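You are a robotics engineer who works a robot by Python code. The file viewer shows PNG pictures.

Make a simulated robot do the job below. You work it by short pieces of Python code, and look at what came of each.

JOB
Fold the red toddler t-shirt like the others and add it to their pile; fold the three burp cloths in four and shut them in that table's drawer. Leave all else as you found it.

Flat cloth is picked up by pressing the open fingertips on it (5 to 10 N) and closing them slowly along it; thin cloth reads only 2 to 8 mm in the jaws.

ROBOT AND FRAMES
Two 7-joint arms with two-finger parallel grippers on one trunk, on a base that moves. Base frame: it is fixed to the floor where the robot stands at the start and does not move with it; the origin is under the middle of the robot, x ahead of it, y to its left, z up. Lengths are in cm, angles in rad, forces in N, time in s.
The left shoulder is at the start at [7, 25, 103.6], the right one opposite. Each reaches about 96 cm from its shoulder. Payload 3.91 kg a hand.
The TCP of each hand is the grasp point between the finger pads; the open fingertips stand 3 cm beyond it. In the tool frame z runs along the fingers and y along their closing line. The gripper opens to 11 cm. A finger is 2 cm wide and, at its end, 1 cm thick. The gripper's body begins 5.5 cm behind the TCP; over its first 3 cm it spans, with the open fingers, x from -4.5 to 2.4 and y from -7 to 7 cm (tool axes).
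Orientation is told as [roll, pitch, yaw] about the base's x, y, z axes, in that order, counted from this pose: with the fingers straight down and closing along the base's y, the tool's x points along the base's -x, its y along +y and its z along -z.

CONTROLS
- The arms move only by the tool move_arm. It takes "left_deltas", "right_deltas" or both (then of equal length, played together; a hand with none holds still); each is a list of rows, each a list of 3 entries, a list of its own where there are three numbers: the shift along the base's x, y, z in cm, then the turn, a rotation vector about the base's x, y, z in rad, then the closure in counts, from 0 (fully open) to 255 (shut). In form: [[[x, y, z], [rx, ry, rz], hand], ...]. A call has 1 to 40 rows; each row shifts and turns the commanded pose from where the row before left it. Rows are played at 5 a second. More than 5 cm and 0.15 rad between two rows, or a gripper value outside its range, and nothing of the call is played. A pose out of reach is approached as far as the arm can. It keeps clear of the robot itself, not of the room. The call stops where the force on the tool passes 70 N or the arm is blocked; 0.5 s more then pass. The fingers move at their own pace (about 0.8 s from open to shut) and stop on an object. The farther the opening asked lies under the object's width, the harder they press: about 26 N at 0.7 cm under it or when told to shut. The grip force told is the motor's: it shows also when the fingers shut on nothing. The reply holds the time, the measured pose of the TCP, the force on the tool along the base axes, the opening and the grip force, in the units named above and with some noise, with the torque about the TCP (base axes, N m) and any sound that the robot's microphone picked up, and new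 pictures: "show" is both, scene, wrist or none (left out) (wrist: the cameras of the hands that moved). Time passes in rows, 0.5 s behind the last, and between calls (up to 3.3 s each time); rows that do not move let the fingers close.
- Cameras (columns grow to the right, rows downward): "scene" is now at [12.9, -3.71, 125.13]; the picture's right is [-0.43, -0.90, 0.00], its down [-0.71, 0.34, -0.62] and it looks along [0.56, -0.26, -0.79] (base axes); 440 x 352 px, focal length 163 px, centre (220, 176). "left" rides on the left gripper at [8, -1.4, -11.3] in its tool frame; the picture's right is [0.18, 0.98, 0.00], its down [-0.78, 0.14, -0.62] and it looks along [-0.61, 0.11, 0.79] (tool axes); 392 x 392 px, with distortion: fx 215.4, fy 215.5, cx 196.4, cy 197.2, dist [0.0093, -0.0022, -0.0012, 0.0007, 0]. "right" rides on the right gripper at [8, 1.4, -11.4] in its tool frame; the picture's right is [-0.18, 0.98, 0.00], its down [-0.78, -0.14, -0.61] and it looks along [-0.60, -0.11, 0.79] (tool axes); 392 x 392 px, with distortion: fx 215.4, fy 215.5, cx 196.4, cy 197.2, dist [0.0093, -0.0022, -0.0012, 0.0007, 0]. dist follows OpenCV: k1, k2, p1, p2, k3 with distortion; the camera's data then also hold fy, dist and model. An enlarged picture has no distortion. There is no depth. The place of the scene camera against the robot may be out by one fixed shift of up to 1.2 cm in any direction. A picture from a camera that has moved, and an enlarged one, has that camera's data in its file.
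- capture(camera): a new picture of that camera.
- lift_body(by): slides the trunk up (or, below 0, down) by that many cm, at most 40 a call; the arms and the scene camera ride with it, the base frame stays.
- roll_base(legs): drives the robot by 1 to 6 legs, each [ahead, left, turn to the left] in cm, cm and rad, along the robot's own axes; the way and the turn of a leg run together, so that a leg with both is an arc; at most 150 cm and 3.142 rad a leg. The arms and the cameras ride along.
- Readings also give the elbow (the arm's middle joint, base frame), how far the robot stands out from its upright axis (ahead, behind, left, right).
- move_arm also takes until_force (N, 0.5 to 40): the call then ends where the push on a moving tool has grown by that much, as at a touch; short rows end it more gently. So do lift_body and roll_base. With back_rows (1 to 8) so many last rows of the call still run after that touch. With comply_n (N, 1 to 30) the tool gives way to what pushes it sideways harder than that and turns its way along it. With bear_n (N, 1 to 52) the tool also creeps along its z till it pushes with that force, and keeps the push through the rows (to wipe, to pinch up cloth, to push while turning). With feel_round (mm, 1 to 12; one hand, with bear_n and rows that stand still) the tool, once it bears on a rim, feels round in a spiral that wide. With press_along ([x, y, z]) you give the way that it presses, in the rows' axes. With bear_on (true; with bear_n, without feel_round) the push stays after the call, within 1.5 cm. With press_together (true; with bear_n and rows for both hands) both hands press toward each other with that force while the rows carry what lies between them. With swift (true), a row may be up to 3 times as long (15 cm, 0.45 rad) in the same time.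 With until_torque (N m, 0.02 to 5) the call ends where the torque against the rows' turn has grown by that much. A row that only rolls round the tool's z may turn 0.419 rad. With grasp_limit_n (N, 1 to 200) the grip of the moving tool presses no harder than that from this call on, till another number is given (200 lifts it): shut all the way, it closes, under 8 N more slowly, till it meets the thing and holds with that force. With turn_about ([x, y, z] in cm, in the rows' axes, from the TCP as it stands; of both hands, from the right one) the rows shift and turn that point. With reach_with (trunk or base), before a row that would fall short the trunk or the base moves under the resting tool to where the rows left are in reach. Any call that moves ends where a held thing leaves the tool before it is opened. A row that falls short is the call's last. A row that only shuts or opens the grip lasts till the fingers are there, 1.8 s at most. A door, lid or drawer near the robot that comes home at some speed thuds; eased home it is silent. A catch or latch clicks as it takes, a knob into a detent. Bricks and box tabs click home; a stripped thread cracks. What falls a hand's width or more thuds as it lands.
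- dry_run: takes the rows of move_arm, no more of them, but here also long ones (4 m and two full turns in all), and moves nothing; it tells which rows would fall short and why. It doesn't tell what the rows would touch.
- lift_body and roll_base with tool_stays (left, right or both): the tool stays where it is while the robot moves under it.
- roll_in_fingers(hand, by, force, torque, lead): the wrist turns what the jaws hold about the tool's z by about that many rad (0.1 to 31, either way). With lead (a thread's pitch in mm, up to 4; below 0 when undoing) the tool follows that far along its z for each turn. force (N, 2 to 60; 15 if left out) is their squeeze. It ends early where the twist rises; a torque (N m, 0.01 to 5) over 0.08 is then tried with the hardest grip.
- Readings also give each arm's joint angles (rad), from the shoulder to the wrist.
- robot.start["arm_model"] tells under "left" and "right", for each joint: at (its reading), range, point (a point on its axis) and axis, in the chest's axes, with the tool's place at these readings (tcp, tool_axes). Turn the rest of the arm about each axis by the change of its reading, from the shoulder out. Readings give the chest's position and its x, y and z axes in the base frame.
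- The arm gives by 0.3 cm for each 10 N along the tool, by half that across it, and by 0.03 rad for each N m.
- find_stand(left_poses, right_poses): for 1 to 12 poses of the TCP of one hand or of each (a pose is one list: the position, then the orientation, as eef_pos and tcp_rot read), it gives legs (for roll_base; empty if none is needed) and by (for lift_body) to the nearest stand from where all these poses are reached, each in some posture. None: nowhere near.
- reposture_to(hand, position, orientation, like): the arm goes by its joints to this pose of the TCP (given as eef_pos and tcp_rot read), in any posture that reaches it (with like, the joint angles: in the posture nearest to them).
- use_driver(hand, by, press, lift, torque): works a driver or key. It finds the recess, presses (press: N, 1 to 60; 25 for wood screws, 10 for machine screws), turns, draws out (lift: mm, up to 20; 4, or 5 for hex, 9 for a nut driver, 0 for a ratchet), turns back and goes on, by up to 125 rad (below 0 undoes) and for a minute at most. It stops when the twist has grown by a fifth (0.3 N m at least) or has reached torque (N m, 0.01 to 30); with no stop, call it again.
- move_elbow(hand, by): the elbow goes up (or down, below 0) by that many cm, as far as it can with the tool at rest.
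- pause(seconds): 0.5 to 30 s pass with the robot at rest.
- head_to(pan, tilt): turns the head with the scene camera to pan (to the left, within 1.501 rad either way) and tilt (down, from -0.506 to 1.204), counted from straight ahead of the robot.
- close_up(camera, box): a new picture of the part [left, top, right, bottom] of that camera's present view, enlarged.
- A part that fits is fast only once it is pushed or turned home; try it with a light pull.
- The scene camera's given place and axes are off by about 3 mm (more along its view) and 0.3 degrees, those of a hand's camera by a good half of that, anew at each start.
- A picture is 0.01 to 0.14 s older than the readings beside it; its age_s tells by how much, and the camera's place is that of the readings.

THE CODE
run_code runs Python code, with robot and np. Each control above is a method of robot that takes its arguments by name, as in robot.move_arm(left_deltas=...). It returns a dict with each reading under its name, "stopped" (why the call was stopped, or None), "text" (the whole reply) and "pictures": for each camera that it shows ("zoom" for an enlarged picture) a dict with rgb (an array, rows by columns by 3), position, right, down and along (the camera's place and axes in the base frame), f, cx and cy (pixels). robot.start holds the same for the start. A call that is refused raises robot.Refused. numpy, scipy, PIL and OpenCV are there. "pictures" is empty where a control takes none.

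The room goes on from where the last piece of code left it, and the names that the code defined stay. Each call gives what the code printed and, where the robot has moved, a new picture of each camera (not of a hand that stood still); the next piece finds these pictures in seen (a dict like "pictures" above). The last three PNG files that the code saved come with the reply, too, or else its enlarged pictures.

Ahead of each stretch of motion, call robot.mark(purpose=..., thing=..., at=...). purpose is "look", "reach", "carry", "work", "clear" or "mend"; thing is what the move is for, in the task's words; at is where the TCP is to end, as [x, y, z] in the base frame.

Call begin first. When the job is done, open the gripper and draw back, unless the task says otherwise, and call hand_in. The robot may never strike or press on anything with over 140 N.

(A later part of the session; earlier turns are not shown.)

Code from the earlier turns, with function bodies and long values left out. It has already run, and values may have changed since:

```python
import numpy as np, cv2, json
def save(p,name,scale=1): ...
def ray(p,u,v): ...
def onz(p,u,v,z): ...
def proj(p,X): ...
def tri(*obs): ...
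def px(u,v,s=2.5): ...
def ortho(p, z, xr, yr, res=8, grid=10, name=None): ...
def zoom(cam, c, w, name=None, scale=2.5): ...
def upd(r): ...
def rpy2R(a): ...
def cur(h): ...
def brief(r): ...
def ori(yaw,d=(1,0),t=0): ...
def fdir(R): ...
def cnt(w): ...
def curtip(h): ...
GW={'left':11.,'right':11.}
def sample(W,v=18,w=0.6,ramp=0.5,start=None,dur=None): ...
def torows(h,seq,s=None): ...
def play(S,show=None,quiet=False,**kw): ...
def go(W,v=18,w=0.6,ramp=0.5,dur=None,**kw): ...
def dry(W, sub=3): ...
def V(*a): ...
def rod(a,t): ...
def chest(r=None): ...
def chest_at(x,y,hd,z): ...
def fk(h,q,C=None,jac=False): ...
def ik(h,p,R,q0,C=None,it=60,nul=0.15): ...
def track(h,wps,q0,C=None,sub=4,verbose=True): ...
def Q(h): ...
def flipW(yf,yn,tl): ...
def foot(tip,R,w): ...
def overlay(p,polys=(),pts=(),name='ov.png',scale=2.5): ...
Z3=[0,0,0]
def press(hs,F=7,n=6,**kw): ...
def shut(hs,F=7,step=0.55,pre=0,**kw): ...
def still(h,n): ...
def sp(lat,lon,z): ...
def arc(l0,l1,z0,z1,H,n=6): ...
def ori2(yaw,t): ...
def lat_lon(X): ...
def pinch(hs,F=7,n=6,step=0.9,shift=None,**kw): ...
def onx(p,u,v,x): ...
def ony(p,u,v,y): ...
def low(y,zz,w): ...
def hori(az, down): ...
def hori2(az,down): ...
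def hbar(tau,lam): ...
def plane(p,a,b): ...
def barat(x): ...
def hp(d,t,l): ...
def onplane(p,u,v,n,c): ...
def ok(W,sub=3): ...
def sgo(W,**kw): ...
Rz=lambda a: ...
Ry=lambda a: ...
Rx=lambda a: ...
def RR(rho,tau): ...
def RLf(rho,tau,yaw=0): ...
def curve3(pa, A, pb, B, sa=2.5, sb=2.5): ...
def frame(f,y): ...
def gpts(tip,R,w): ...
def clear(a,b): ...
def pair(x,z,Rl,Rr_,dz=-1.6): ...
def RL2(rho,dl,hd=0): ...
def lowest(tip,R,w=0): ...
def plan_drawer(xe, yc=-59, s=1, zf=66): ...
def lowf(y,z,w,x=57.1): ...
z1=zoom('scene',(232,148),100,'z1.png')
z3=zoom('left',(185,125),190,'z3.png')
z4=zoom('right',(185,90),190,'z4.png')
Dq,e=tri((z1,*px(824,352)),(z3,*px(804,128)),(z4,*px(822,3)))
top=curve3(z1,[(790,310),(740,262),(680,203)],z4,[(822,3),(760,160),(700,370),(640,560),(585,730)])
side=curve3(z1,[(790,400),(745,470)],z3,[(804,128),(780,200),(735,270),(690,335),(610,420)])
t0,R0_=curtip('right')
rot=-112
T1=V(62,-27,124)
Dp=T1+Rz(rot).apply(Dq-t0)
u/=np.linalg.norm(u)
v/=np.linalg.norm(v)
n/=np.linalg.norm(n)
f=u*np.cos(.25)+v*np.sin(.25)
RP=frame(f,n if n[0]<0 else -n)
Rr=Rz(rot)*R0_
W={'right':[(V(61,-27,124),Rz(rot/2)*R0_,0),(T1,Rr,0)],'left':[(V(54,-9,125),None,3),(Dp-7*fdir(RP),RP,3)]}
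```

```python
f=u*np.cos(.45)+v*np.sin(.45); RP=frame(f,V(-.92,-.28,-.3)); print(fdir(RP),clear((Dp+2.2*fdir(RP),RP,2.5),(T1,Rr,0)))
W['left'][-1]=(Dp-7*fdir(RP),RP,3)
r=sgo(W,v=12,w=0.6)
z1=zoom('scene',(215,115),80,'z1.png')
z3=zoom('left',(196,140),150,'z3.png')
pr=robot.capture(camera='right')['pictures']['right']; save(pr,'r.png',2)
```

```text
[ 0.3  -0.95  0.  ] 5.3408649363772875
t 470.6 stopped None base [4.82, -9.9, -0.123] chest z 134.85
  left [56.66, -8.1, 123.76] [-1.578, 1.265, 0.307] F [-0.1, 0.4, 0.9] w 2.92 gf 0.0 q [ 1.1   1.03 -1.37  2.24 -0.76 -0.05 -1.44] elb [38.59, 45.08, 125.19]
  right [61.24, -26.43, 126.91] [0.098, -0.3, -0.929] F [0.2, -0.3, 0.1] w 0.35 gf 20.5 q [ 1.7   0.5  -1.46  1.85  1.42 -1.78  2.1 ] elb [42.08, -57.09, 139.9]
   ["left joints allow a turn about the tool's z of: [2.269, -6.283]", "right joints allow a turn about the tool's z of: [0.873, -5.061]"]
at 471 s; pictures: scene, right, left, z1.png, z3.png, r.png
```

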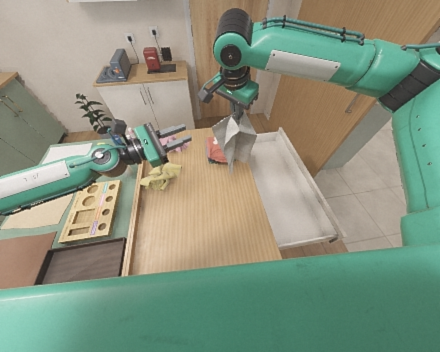

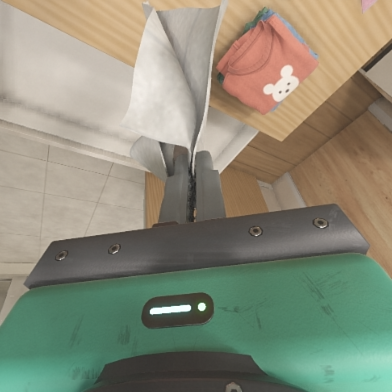

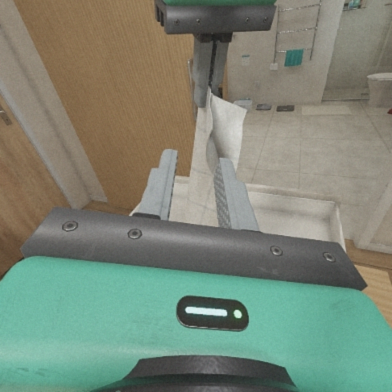

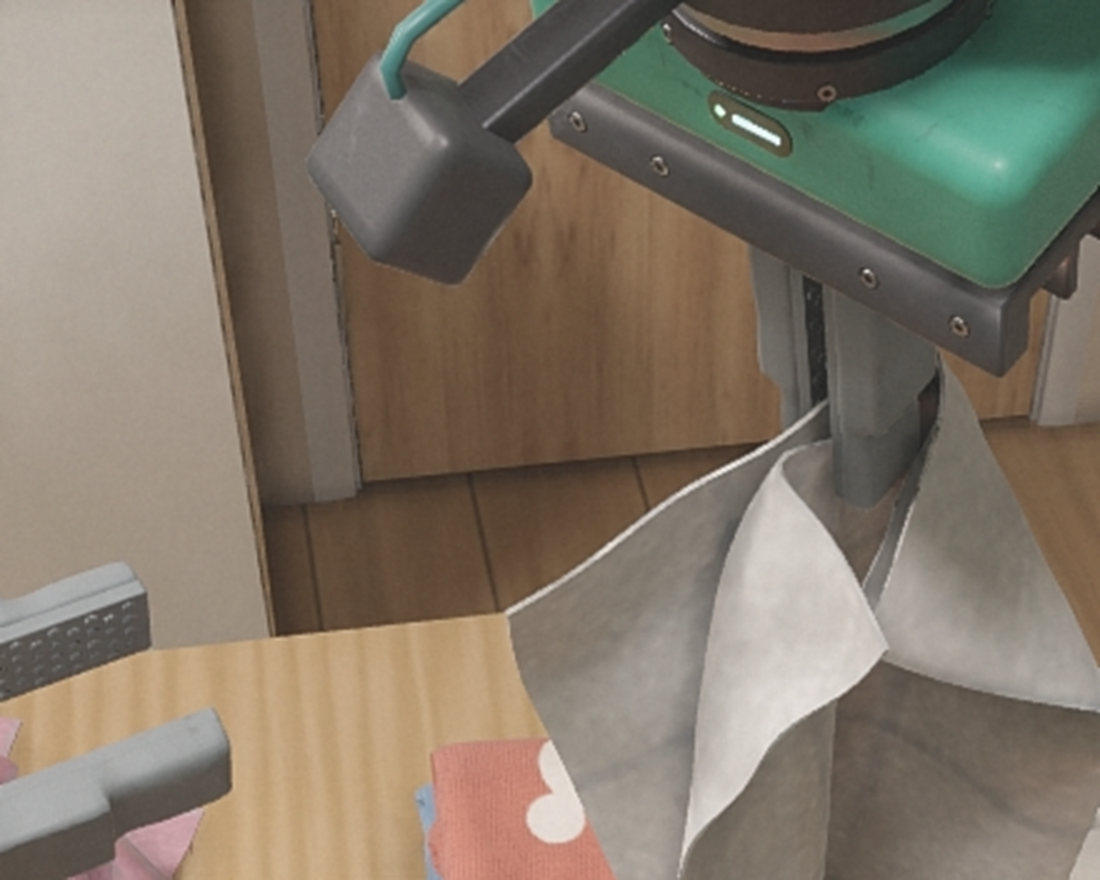

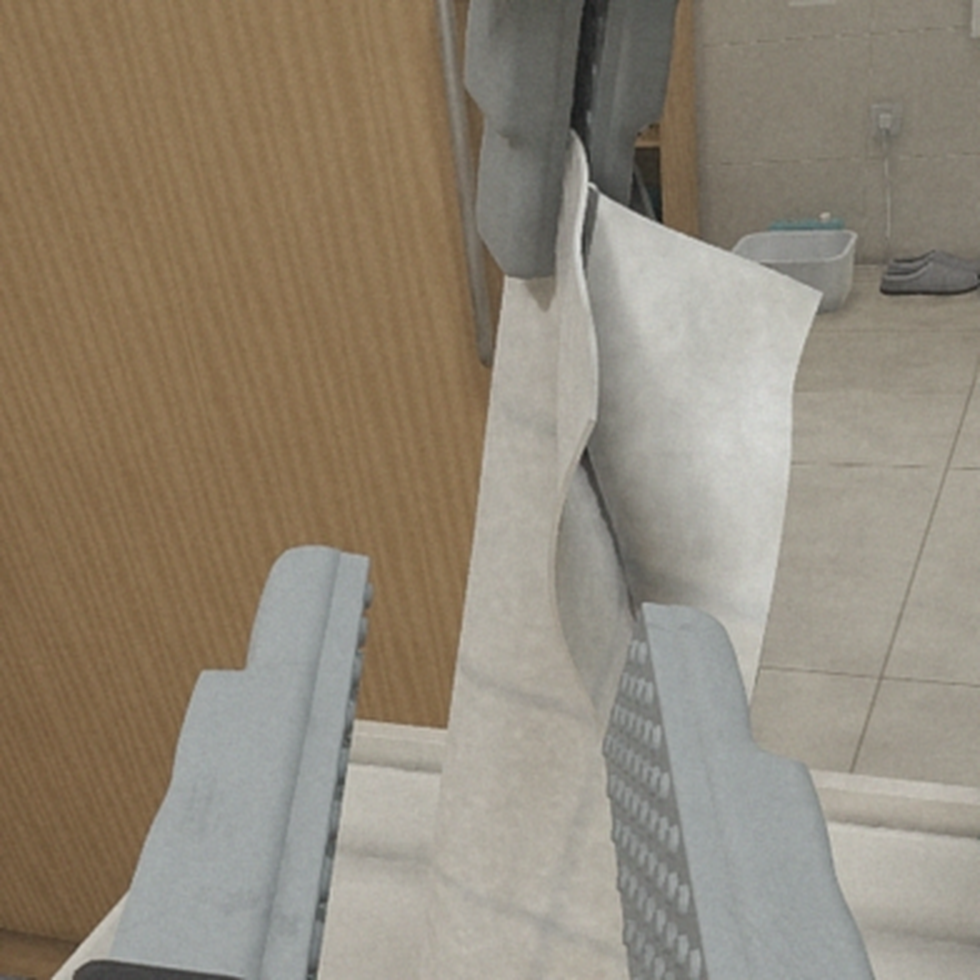

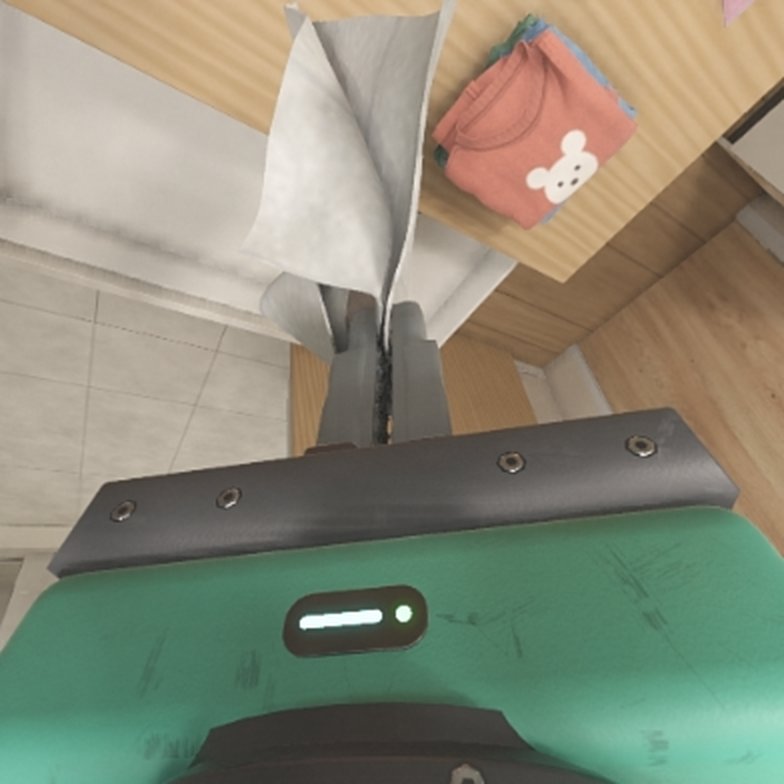

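```python
Dq,e=tri((z1,*px(507,612)),(z3,*px(592,420))); print('D',Dq,e)
top=curve3(z1,[(560,580),(620,542),(680,498)],z3,[(592,420),(597,380),(590,320),(580,260),(585,180)])
side=curve3(z1,[(515,660),(540,725),(570,790)],z3,[(592,420),(570,470),(557,530),(555,590),(570,660),(600,740)])
u=top[1]-Dq; u/=np.linalg.norm(u); v=side[1]-Dq; v-=u*(u@v); v/=np.linalg.norm(v); n=np.cross(u,v); print(u,v,n)
f=u*np.cos(.4)+v*np.sin(.4); RG=frame(f,-n if n[0]>0 else n); G=Dq+2.3*u+1.5*v
print(G,fdir(RG),RG.apply([-1,0,0]),clear((G,RG,2.5),(*curtip('right'),0)))
```

```text
D [ 58.6  -18.45 123.74] [0.27, 0.27]
(560, 580) -> [590. 322.] [ 58.7 -19.7 124.6] [0.01, 0.01]
(620, 542) -> [581. 268.] [ 59.2 -21.2 125. ] [0.0, 0.0]
(680, 498) -> [584. 202.] [ 59.5 -22.6 125.7] [0.01, 0.01]
(515, 660) -> [567. 482.] [ 59.  -18.7 122.4] [0.0, 0.0]
(540, 725) -> [557. 600.] [ 59.6 -19.3 119.9] [0.01, 0.01]
(570, 790) -> [579. 685.] [ 59.6 -20.  117.7] [0.01, 0.01]
[ 0.2  -0.88  0.42] [ 0.29 -0.36 -0.89] [0.94 0.3  0.18]
[ 59.5  -21.02 123.38] [ 0.3  -0.95  0.04] [-0.19 -0.01  0.98] 4.508512537413284
at 471 s; pictures: none, as the robot has not moved
```

```python
def shut(h,w0=None):
    w=GW[h]; rows=[[Z3,Z3,int(cnt(w/2))],[Z3,Z3,255],[Z3,Z3,255]]
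    r=upd(robot.move_arm(**{h+'_deltas':rows})); GW[h]=0; print(h,'w',r[h+'_grip_width'],'gf',r[h+'_finger_force']); return r
robot.mark(purpose='mend',thing='white burp cloth: take it by a corner again',at=(G-3*fdir(RG)).tolist())
r=go({'left':[(G-5*fdir(RG),RG,2.6),(G,RG,2.6)]},v=9,quiet=True)
r=shut('left')
z3=zoom('left',(196,140),150,'z3.png')
```

```text
left w 0.21 gf 26.3
at 475 s; pictures: scene, left, z3.png
```

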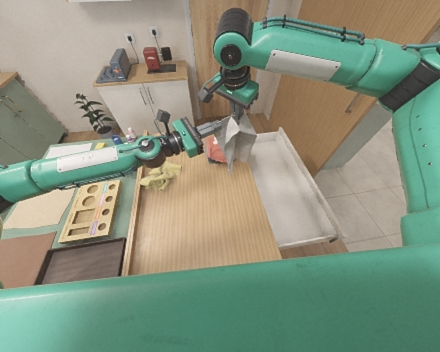

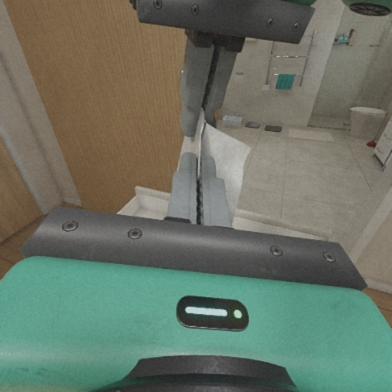

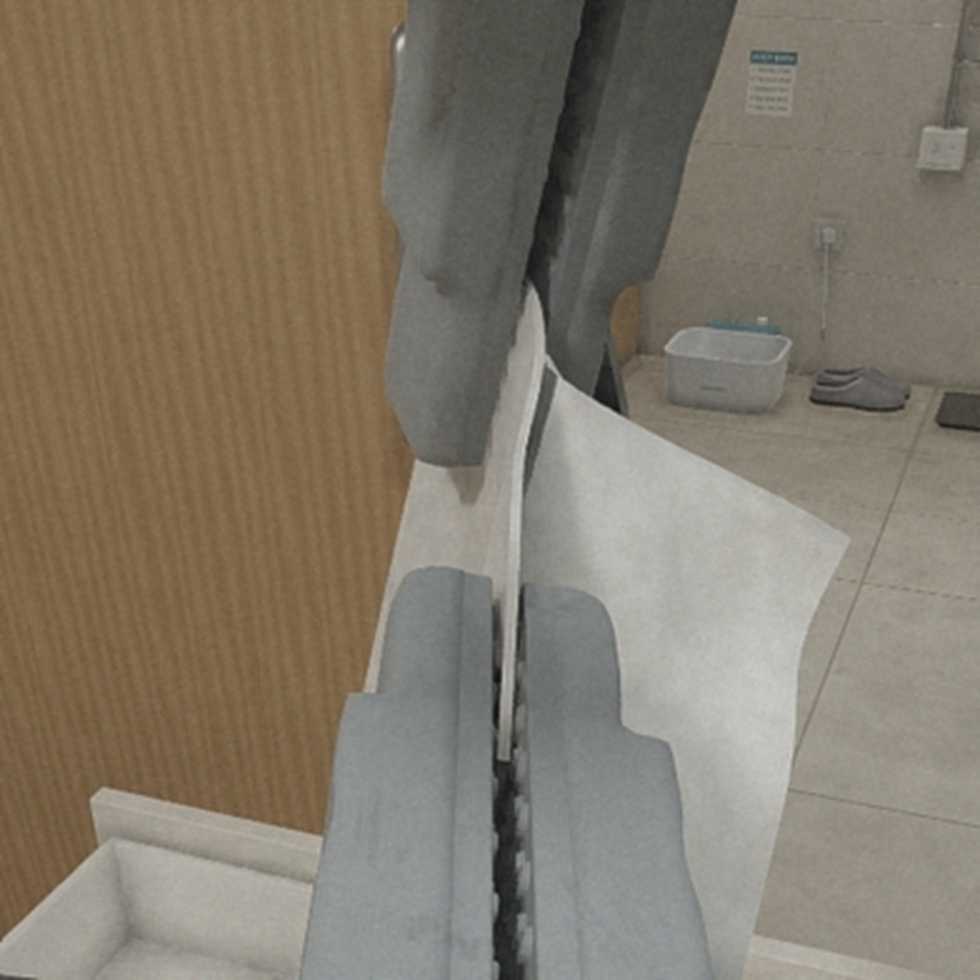

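```python
r=go({'right':[(None,None,3)]},dur=0.6,quiet=True)
r0=curtip('right'); l0=curtip('left')
W={'right':[(r0[0]+V(1.5,-6,4),None,3),(V(62,-41,124),ori(10,(0,1),35),3),(V(58,-36,113),ori(85,(0,1),112),3)],
   'left':[(V(58.5,-16,125.5),None,0),(V(58,-12,141),ori(90,(0,-1),65),0),(V(58,-12,156),ori(90,(0,-1),42),0)]}
for h in W: track(h,[curtip(h)]+W[h],Q(h),sub=8)
robot.mark(purpose='work',thing='hang the white burp cloth from one corner',at=[58,-10,158])
r=sgo(W,v=18,w=0.7)
z1=zoom('scene',(205,100),200,'z1.png')
pr=robot.capture(camera='right')['pictures']['right']; save(pr,'r.png',2.5)
```

```text
right [ 61.94 -26.99 124.08] q [ 1.97  0.49 -1.78  1.84  1.59 -1.53  2.11] err 0.0 0.00 elbow [ 40. -56. 148.]
right [ 63.44 -32.99 128.08] q [ 2.05  0.6  -1.82  1.8   1.65 -1.54  1.94] err 0.0 0.00 elbow [ 37. -60. 150.]
right [ 62. -41. 124.] q [ 1.55  0.97 -1.36  1.6   2.09 -1.45  0.36] err 0.0 0.00 elbow [ 29. -70. 135.]
right [ 58. -36. 113.] q [ 0.34  0.33 -0.    1.41  2.3  -1.65 -1.25] err 0.0 0.00 elbow [ 22. -50. 100.]
left [ 59.57 -20.96 123.4 ] q [ 1.2   0.75 -1.49  2.09 -0.6  -0.2  -1.47] err 0.0 0.00 elbow [ 47.  36. 124.]
left [ 58.5 -16.  125.5] q [ 1.2   0.89 -1.45  2.18 -0.59 -0.14 -1.45] err 0.0 0.00 elbow [ 43.  41. 125.]
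left [ 58. -12. 141.] q [ 2.09  0.89 -1.79  1.97 -0.56  0.63 -0.72] err 0.0 0.00 elbow [ 42.  41. 148.]
left [ 58. -12. 156.] q [ 2.18  0.61 -1.43  1.54 -0.79  1.35 -0.33] err 0.0 0.00 elbow [ 45.  32. 154.]
t 482.9 stopped None base [4.82, -9.9, -0.123] chest z 134.82
  left [58.02, -10.02, 158.17] [-0.004, 0.738, 1.567] F [-0.5, 0.6, 0.4] w 0.21 gf 26.5 q [ 2.63  0.55 -2.09  1.55 -0.28  1.14 -0.69] elb [35.11, 31.49, 164.81]
  right [58.1, -38.78, 111.91] [2.927, -1.176, -1.335] F [2.0, -0.4, -5.8] w 3.01 gf 0.0 q [ 0.37  0.52 -0.27  1.42  2.53 -1.51 -1.4 ] elb [20.77, -56.41, 102.99]
   ["left joints allow a turn about the tool's z of: [2.793, -4.014]", "right joints allow a turn about the tool's z of: [4.538, -1.92]"]
at 484 s; pictures: scene, right, left, z1.png, r.png
```

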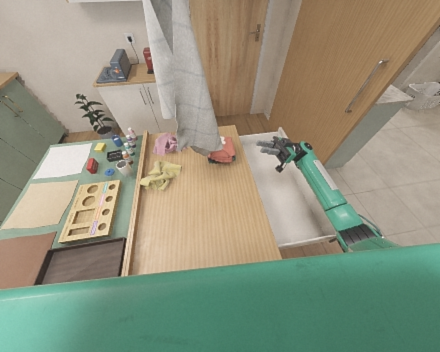

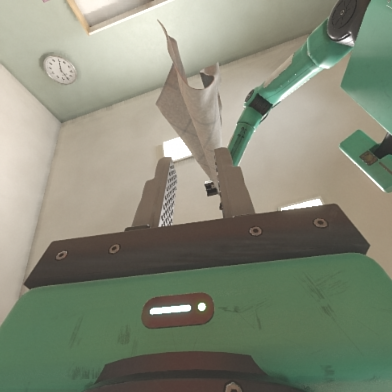

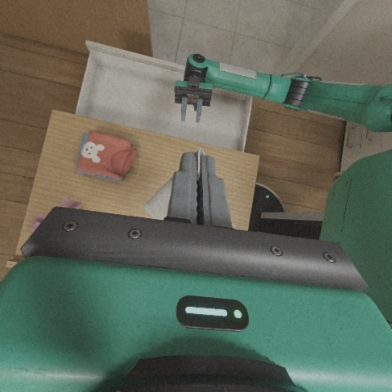

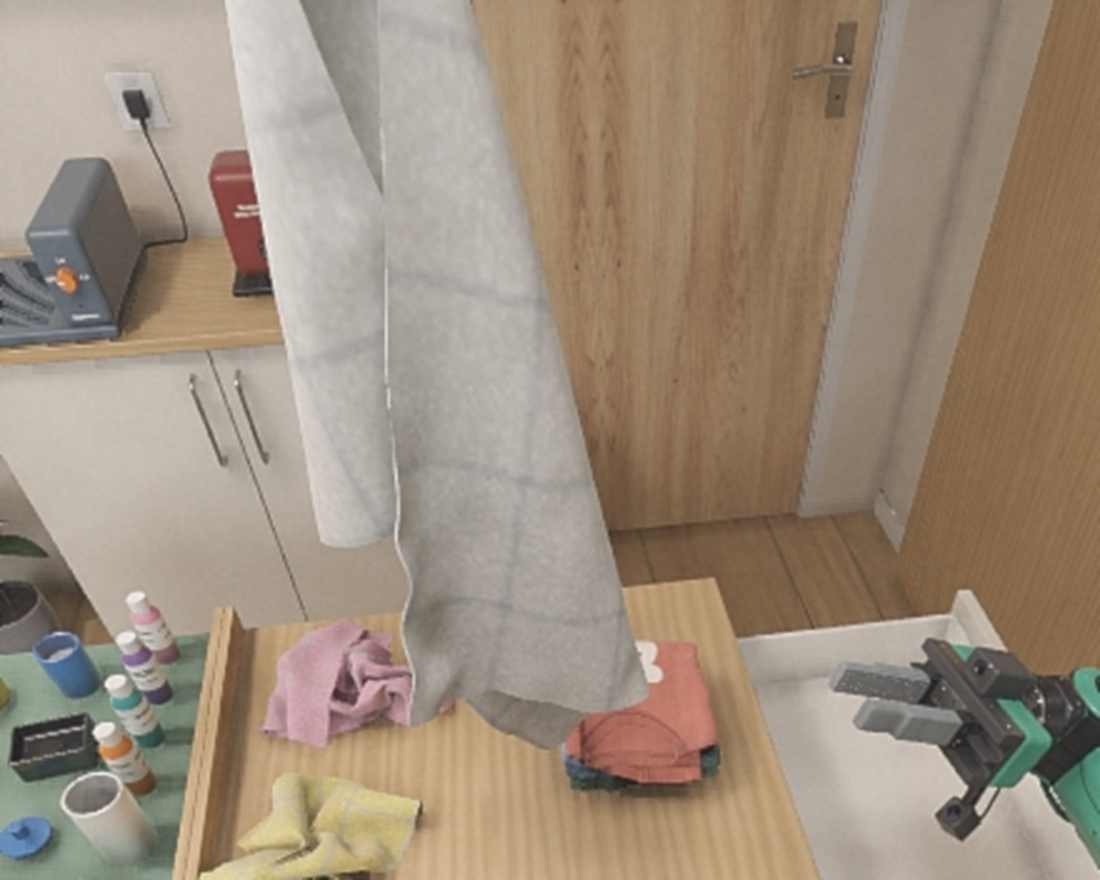

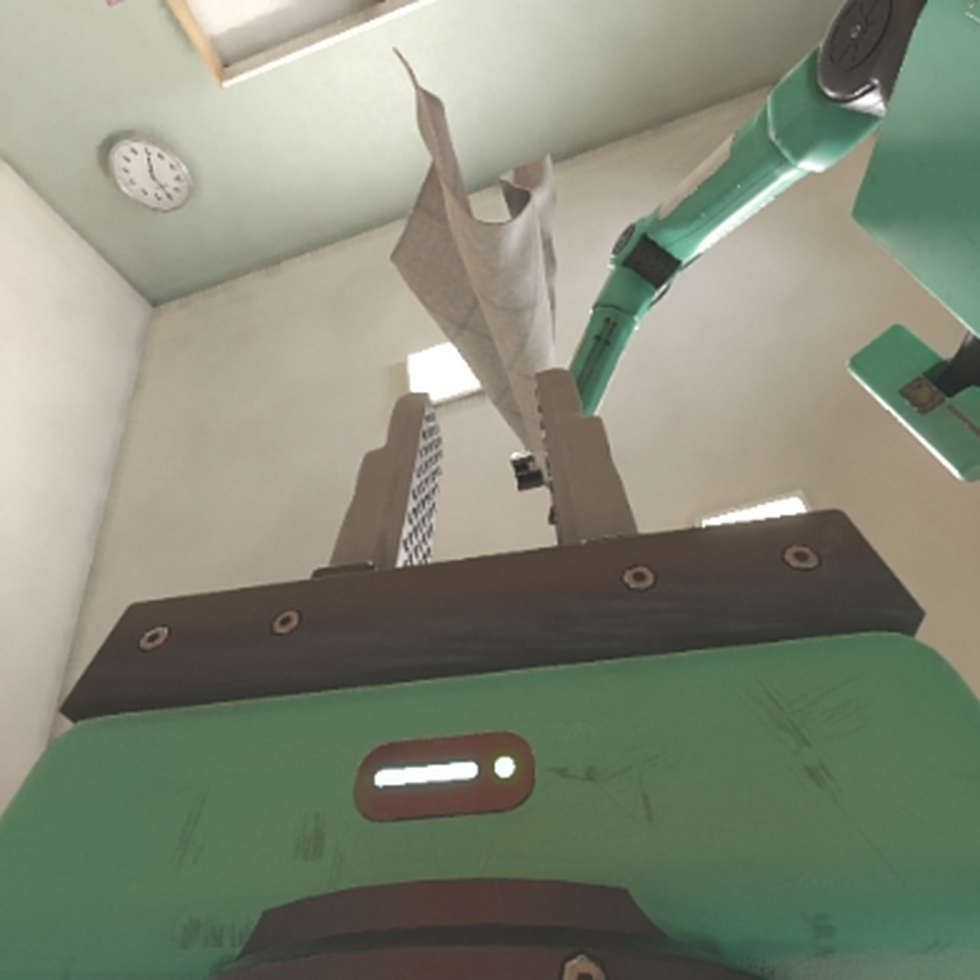

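```python
z1=zoom('scene',(197,135),70,'z1.png')
z4=zoom('right',(192,70),120,'z4.png')
```

```text
at 484 s; pictures: z1.png, z4.png
```

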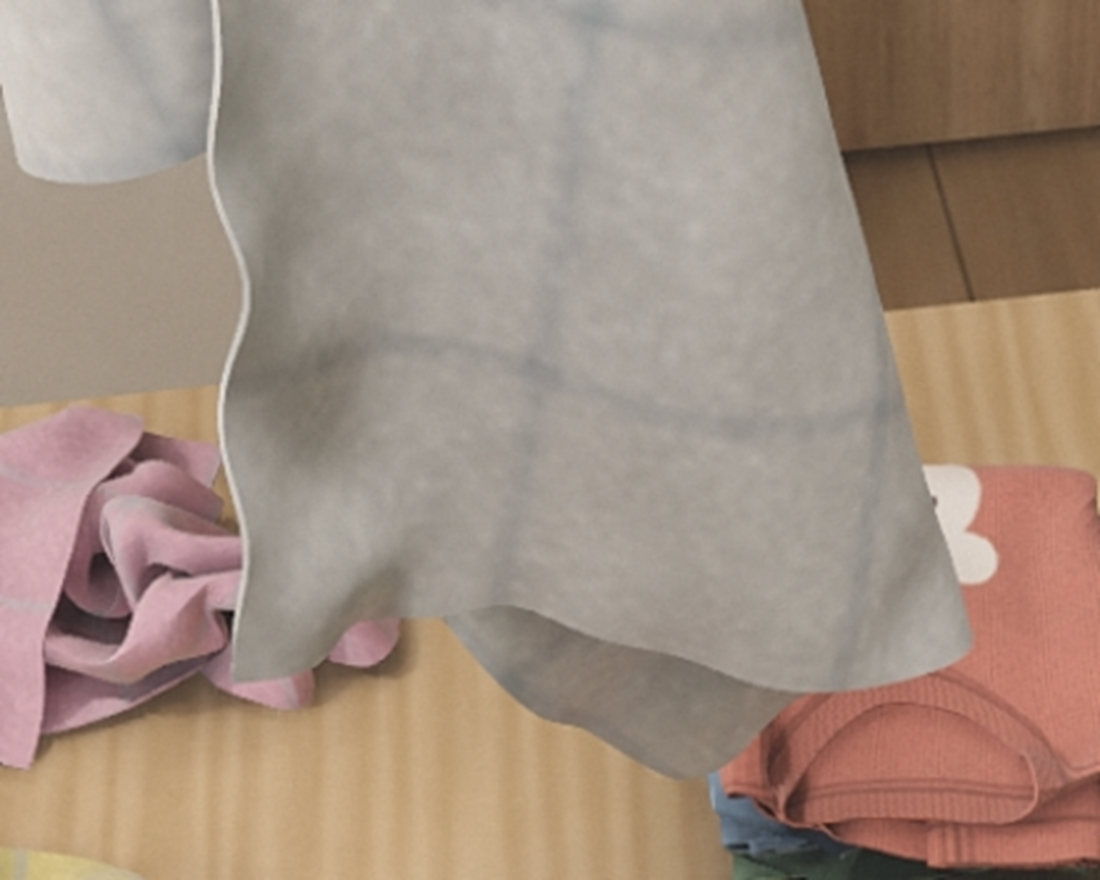

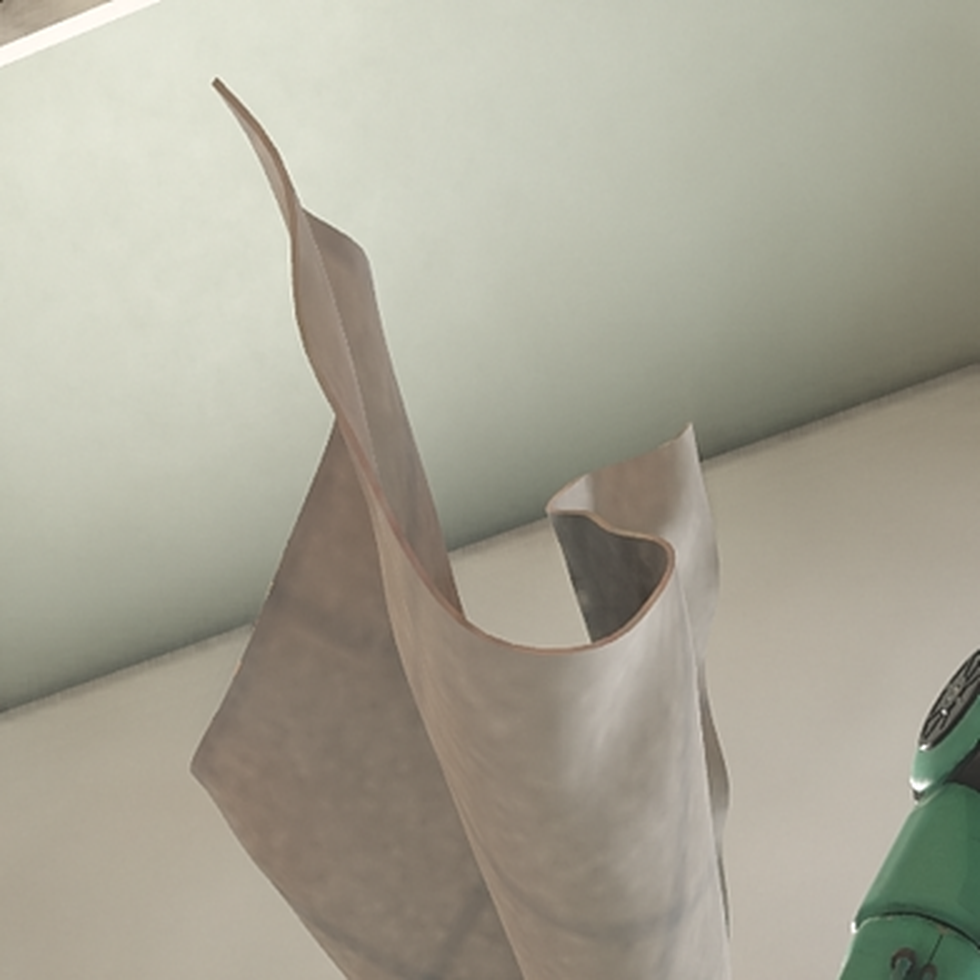

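```python
Aq,e=tri((z1,*px(233,682)),(z4,*px(691,424))); print('A',Aq,e)
print('B',tri((z1,*px(690,780)),(z4,*px(215,79))))
_=curve3(z1,[(300,672),(345,630),(400,618)],z4,[(691,424),(660,447),(590,472),(560,492),(546,510)])
_=curve3(z1,[(500,605),(650,648),(800,692),(960,660)],z4,[(546,510),(590,515),(620,532),(665,540),(672,570),(640,620),(570,650)])
print(ony(z4,*px(192,770),-10),ony(z4,*px(192,770),-7))
```

```text
A [ 53.58  -7.23 121.94] [0.18, 0.18]
B (array([ 59.78, -15.99, 110.48]), [0.17, 0.17])
(300, 672) -> [689. 426.] [ 53.8  -8.4 121.5] [0.0, 0.0]
(345, 630) -> [638. 455.] [ 55.   -9.3 121.2] [0.01, 0.01]
(400, 618) -> [607. 466.] [ 55.7 -10.3 120.7] [0.01, 0.01]
(500, 605) -> [657. 539.] [ 55.  -12.2 121.3] [0.0, 0.0]
(650, 648) -> [663. 540.] [ 55.  -15.  119.6] [0.03, 0.03]
(800, 692) -> [662. 539.] [ 55.  -18.  117.7] [0.09, 0.09]
(960, 660) -> [621. 628.] [ 56.1 -21.6 116.7] [0.0, 0.0]
[ 66.31 -10.   124.63] [ 67.16  -7.   126.63]
at 484 s; pictures: none, as the robot has not moved
```

```python
l0,Rl0=curtip('left'); rot=102; T1=V(61,-15,156)
Ap=T1+Rz(rot).apply(Aq-l0); b=Rz(rot).apply([np.cos(np.radians(-57)),np.sin(np.radians(-57)),0]); print(Ap,b)
hb=np.degrees(np.arctan2(b[1],b[0]))
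RP=ori(hb,b,125); print(fdir(RP),RP.apply([-1,0,0]))
W={'left':[(V(60,-13.5,156),Rz(rot/2)*Rl0,0),(T1,Rz(rot)*Rl0,0)],'right':[(V(52,-33,113),ori(65,(.4,1),118),3),(Ap-9*fdir(RP),RP,3)]}
for h in W: track(h,[curtip(h)]+W[h],Q(h),sub=8)
robot.mark(purpose='reach',thing='second corner of the white burp cloth',at=(Ap-12*fdir(RP)).tolist())
r=sgo(W,v=14,w=0.55)
z1=zoom('scene',(220,120),110,'z1.png')
pr=robot.capture(camera='right')['pictures']['right']; save(pr,'r.png',2.5)
```

```text
[ 57.22 -20.35 121.99] [0.71 0.71 0.  ]
[0.58 0.58 0.57] [ 0.41  0.41 -0.82]
left [ 58.02 -12.04 155.95] q [ 2.29  0.62 -1.6   1.54 -0.68  1.28 -0.41] err 0.0 0.00 elbow [ 43.  33. 157.]
left [ 60.  -13.5 156. ] q [ 2.31  0.54 -1.47  1.71 -1.34  1.36  0.74] err 0.0 0.00 elbow [ 43.  30. 159.]
left [ 61. -15. 156.] q [ 2.52  0.2  -1.75  1.51 -1.39  1.67  1.52] err 0.0 0.00 elbow [ 39.  18. 167.]
right [ 58.09 -36.   113.04] q [ 0.35  0.32 -0.    1.4   2.29 -1.66 -1.25] err 0.0 0.00 elbow [ 22. -50. 100.]
right [ 52. -33. 113.] q [-0.    0.11  0.21  1.81  2.14 -1.38 -1.32] err 0.0 0.00 elbow [ 10. -40.  95.]
right [ 52.01 -25.56 116.83] q [-0.19 -0.04  0.01  2.06  2.08 -0.88 -1.68] err 0.0 0.00 elbow [  4. -33.  95.]
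t 488.2 stopped None base [4.82, -9.91, -0.123] chest z 134.84
  left [59.0, -15.42, 158.24] [-0.004, 0.737, -2.941] F [0.1, 1.2, 0.5] w 0.21 gf 26.4 q [ 2.7   0.16 -1.98  1.52 -1.2   1.48  1.47] elb [32.91, 16.71, 170.61]
  right [50.22, -27.26, 115.09] [-3.138, -0.964, -2.356] F [3.8, -1.0, -6.1] w 3.01 gf 0.0 q [-0.18  0.15 -0.12  2.06  2.3  -0.72 -1.84] elb [3.08, -40.42, 95.61]
   ["left joints allow a turn about the tool's z of: [4.538, -1.745]", "right joints allow a turn about the tool's z of: [5.236, -1.396]"]
at 489 s; pictures: scene, right, left, z1.png, r.png
```

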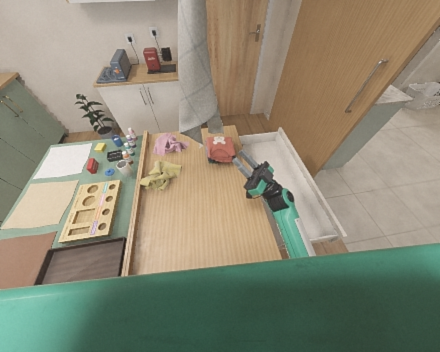

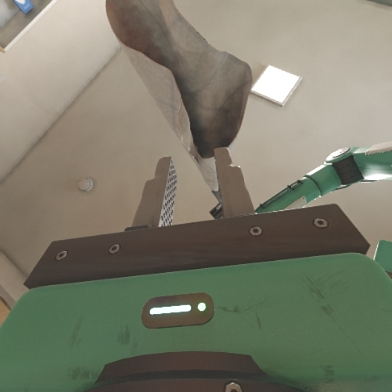

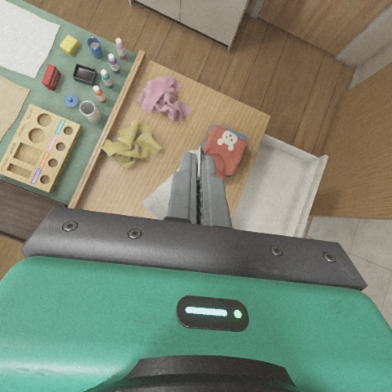

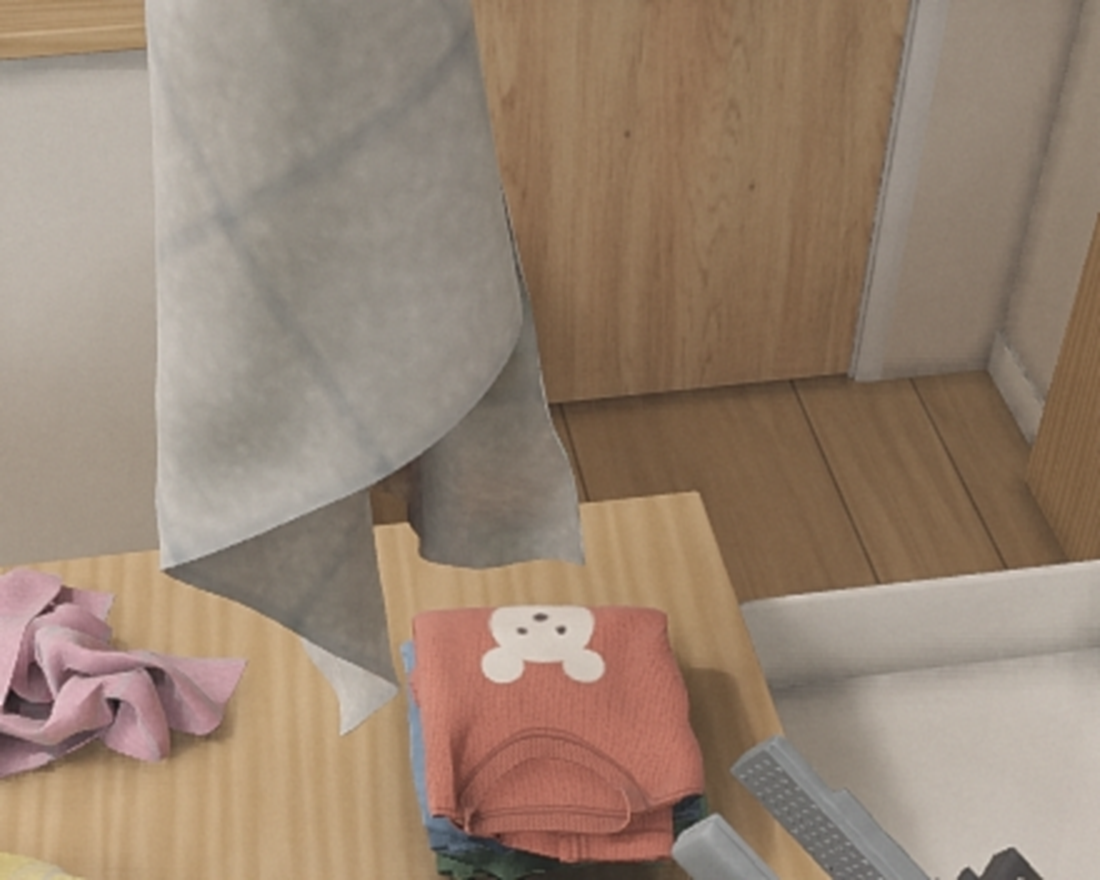

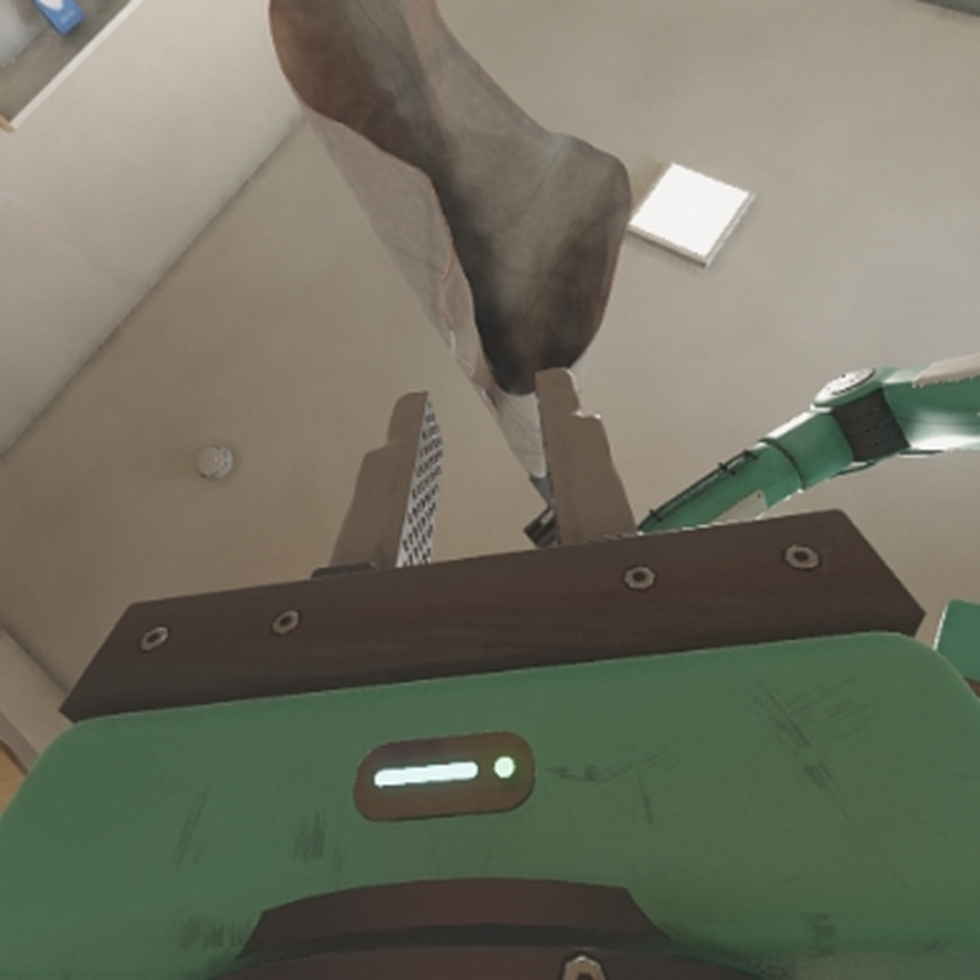

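```python
z4=zoom('right',(185,90),180,'z4.png')
z1=zoom('scene',(205,115),70,'z1.png')
z2=zoom('scene',(200,50),120,'z2.png')
```

```text
at 491 s; pictures: z4.png, z1.png, z2.png
```

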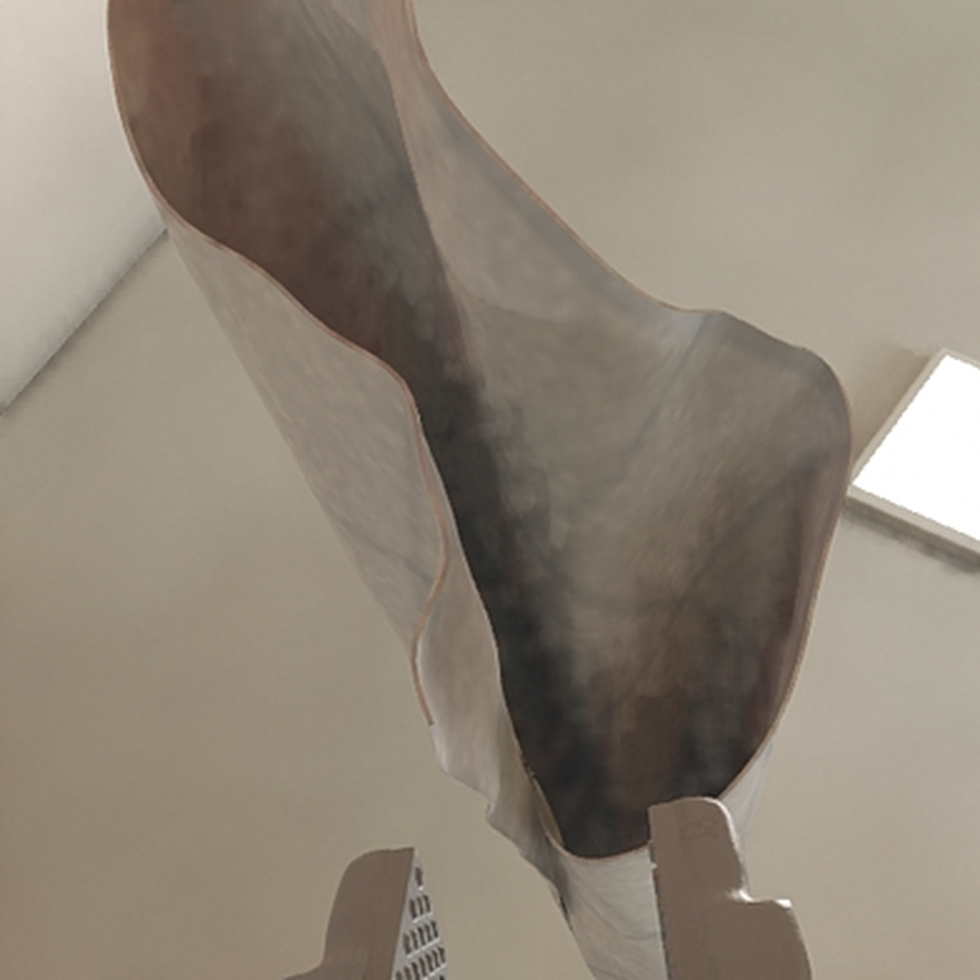

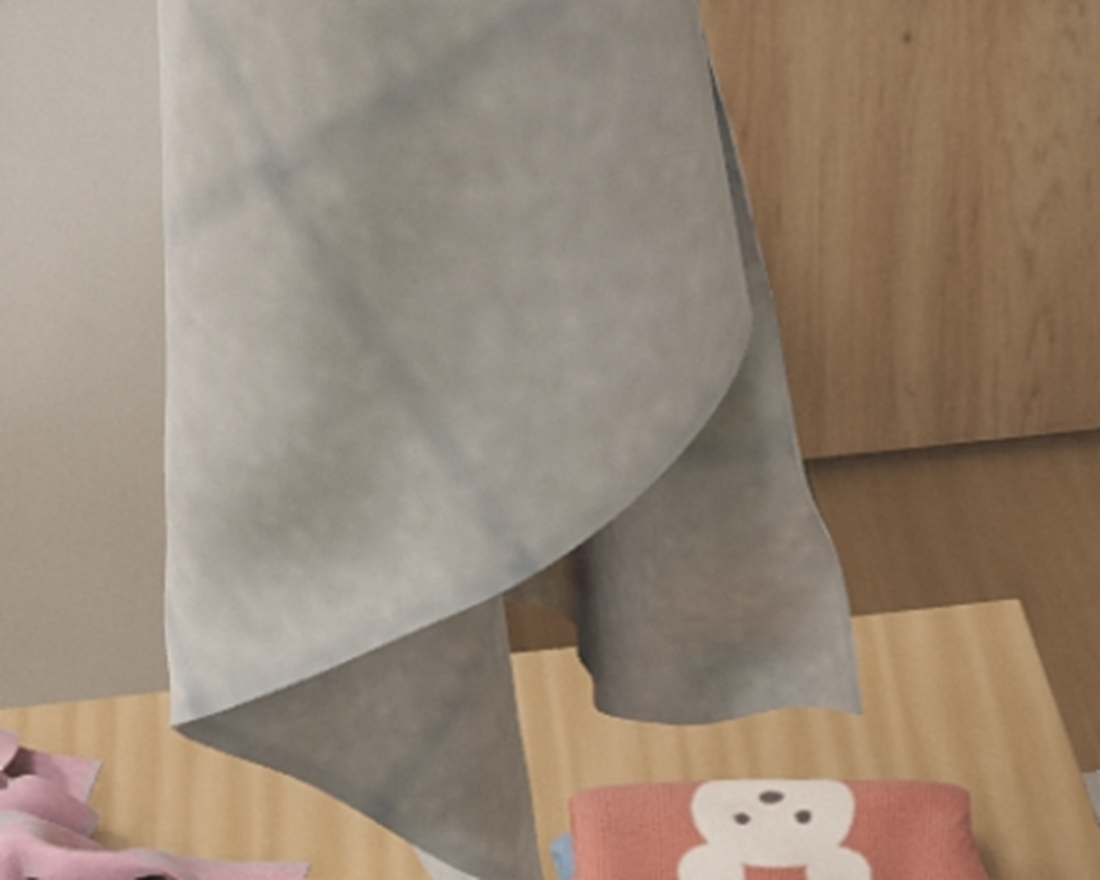

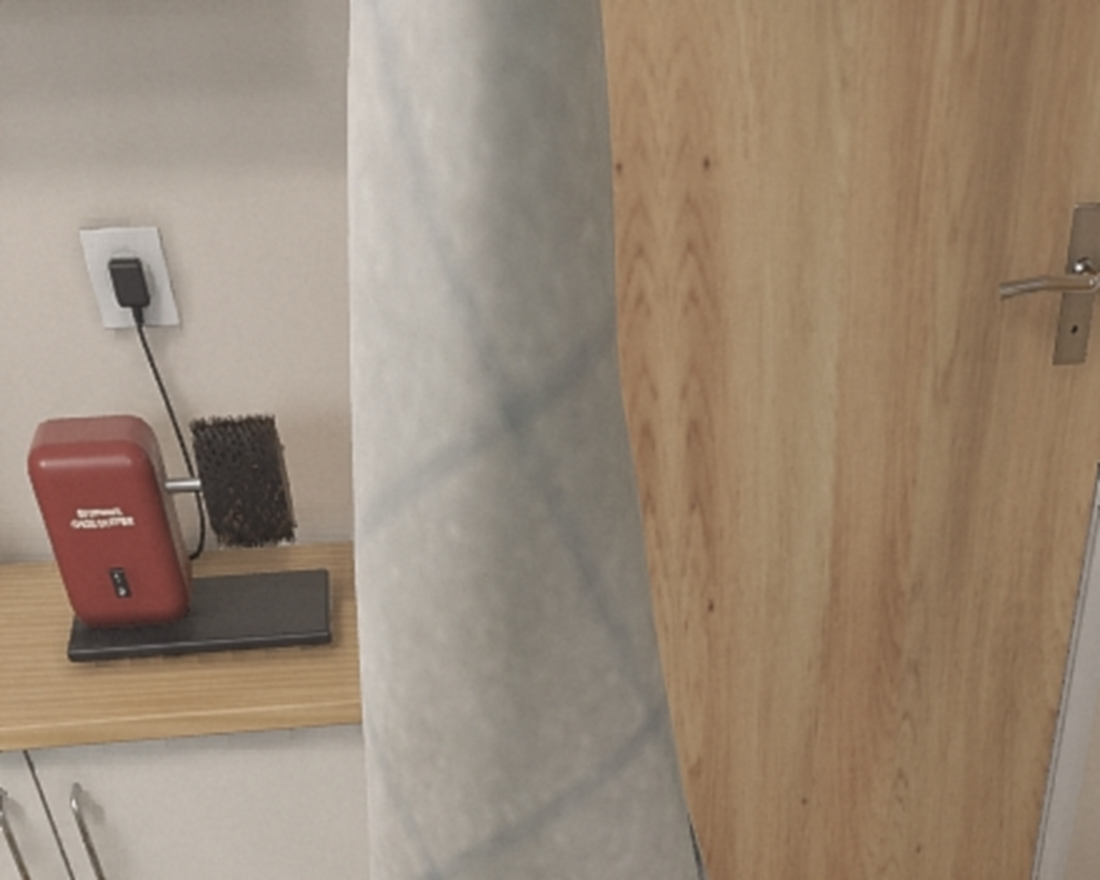

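```python
Aq,e=tri((z1,*px(862,715)),(z4,*px(430,725))); print('A',Aq,e)
hem=curve3(z1,[(800,708),(750,716),(690,725),(620,718),(595,700)],z4,[(430,725),(413,660),(425,610),(447,560),(440,510),(420,430),(400,380),(330,330)])
edge=curve3(z1,[(852,640),(840,570),(815,505),(790,400)],z4,[(430,725),(440,768),(488,795),(490,820),(520,850),(560,900)])
print('C?',onz(z4,*px(520,750),131),onz(z4,*px(580,858),129))
```

```text
A [ 58.26 -22.68 121.62] [0.01, 0.01]
(800, 708) -> [417. 644.] [ 59.4 -21.6 121.1] [0.01, 0.01]
(750, 716) -> [433. 591.] [ 59.7 -20.6 120.8] [0.0, 0.0]
(690, 725) -> [441. 515.] [ 60.3 -19.5 120.3] [0.0, 0.0]
(620, 718) -> [407. 397.] [ 62.  -18.2 119.4] [0.0, 0.0]
(595, 700) -> [401. 382.] [ 62.5 -17.8 119.5] [0.05, 0.05]
(852, 640) -> [436. 750.] [ 58.7 -22.5 123.1] [0.0, 0.0]
(840, 570) -> [440. 768.] [ 59.2 -22.4 124.5] [0.0, 0.0]
(815, 505) -> [440. 767.] [ 59.8 -22.  125.6] [0.0, 0.0]
(790, 400) -> [489. 811.] [ 59.5 -21.4 128.2] [0.0, 0.0]
C? [ 61.44 -18.54 131.  ] [ 57.07 -20.87 129.  ]
at 491 s; pictures: none, as the robot has not moved
```

```python
u=hem[2]-Aq; u/=np.linalg.norm(u); v=edge[1]-Aq; v-=u*(u@v); v/=np.linalg.norm(v); n=np.cross(u,v)
f=u*np.cos(.7)+v*np.sin(.7); yv=curtip('right')[1].apply([0,1,0]); RG=frame(f,n if n@yv>0 else -n); G=Aq+2.3*u+1.9*v
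print(u,v,n,G,fdir(RG),RG.apply([-1,0,0]))
robot.mark(purpose='reach',thing='second corner of the white burp cloth',at=(G-3*fdir(RG)).tolist())
r=sgo({'right':[(G-5.5*fdir(RG),RG,2.8),(G,RG,2.8)]},v=9,quiet=True)
z4=zoom('right',(196,150),150,'z4.png')
z1=zoom('scene',(222,130),50,'z1.png')
```

```text
[ 0.5   0.8  -0.33] [0.34 0.17 0.92] [ 0.79 -0.58 -0.19] [ 60.08 -20.53 122.61] [0.61 0.72 0.34] [ 0.06  0.39 -0.92]
at 494 s; pictures: scene, right, z4.png, z1.png
```

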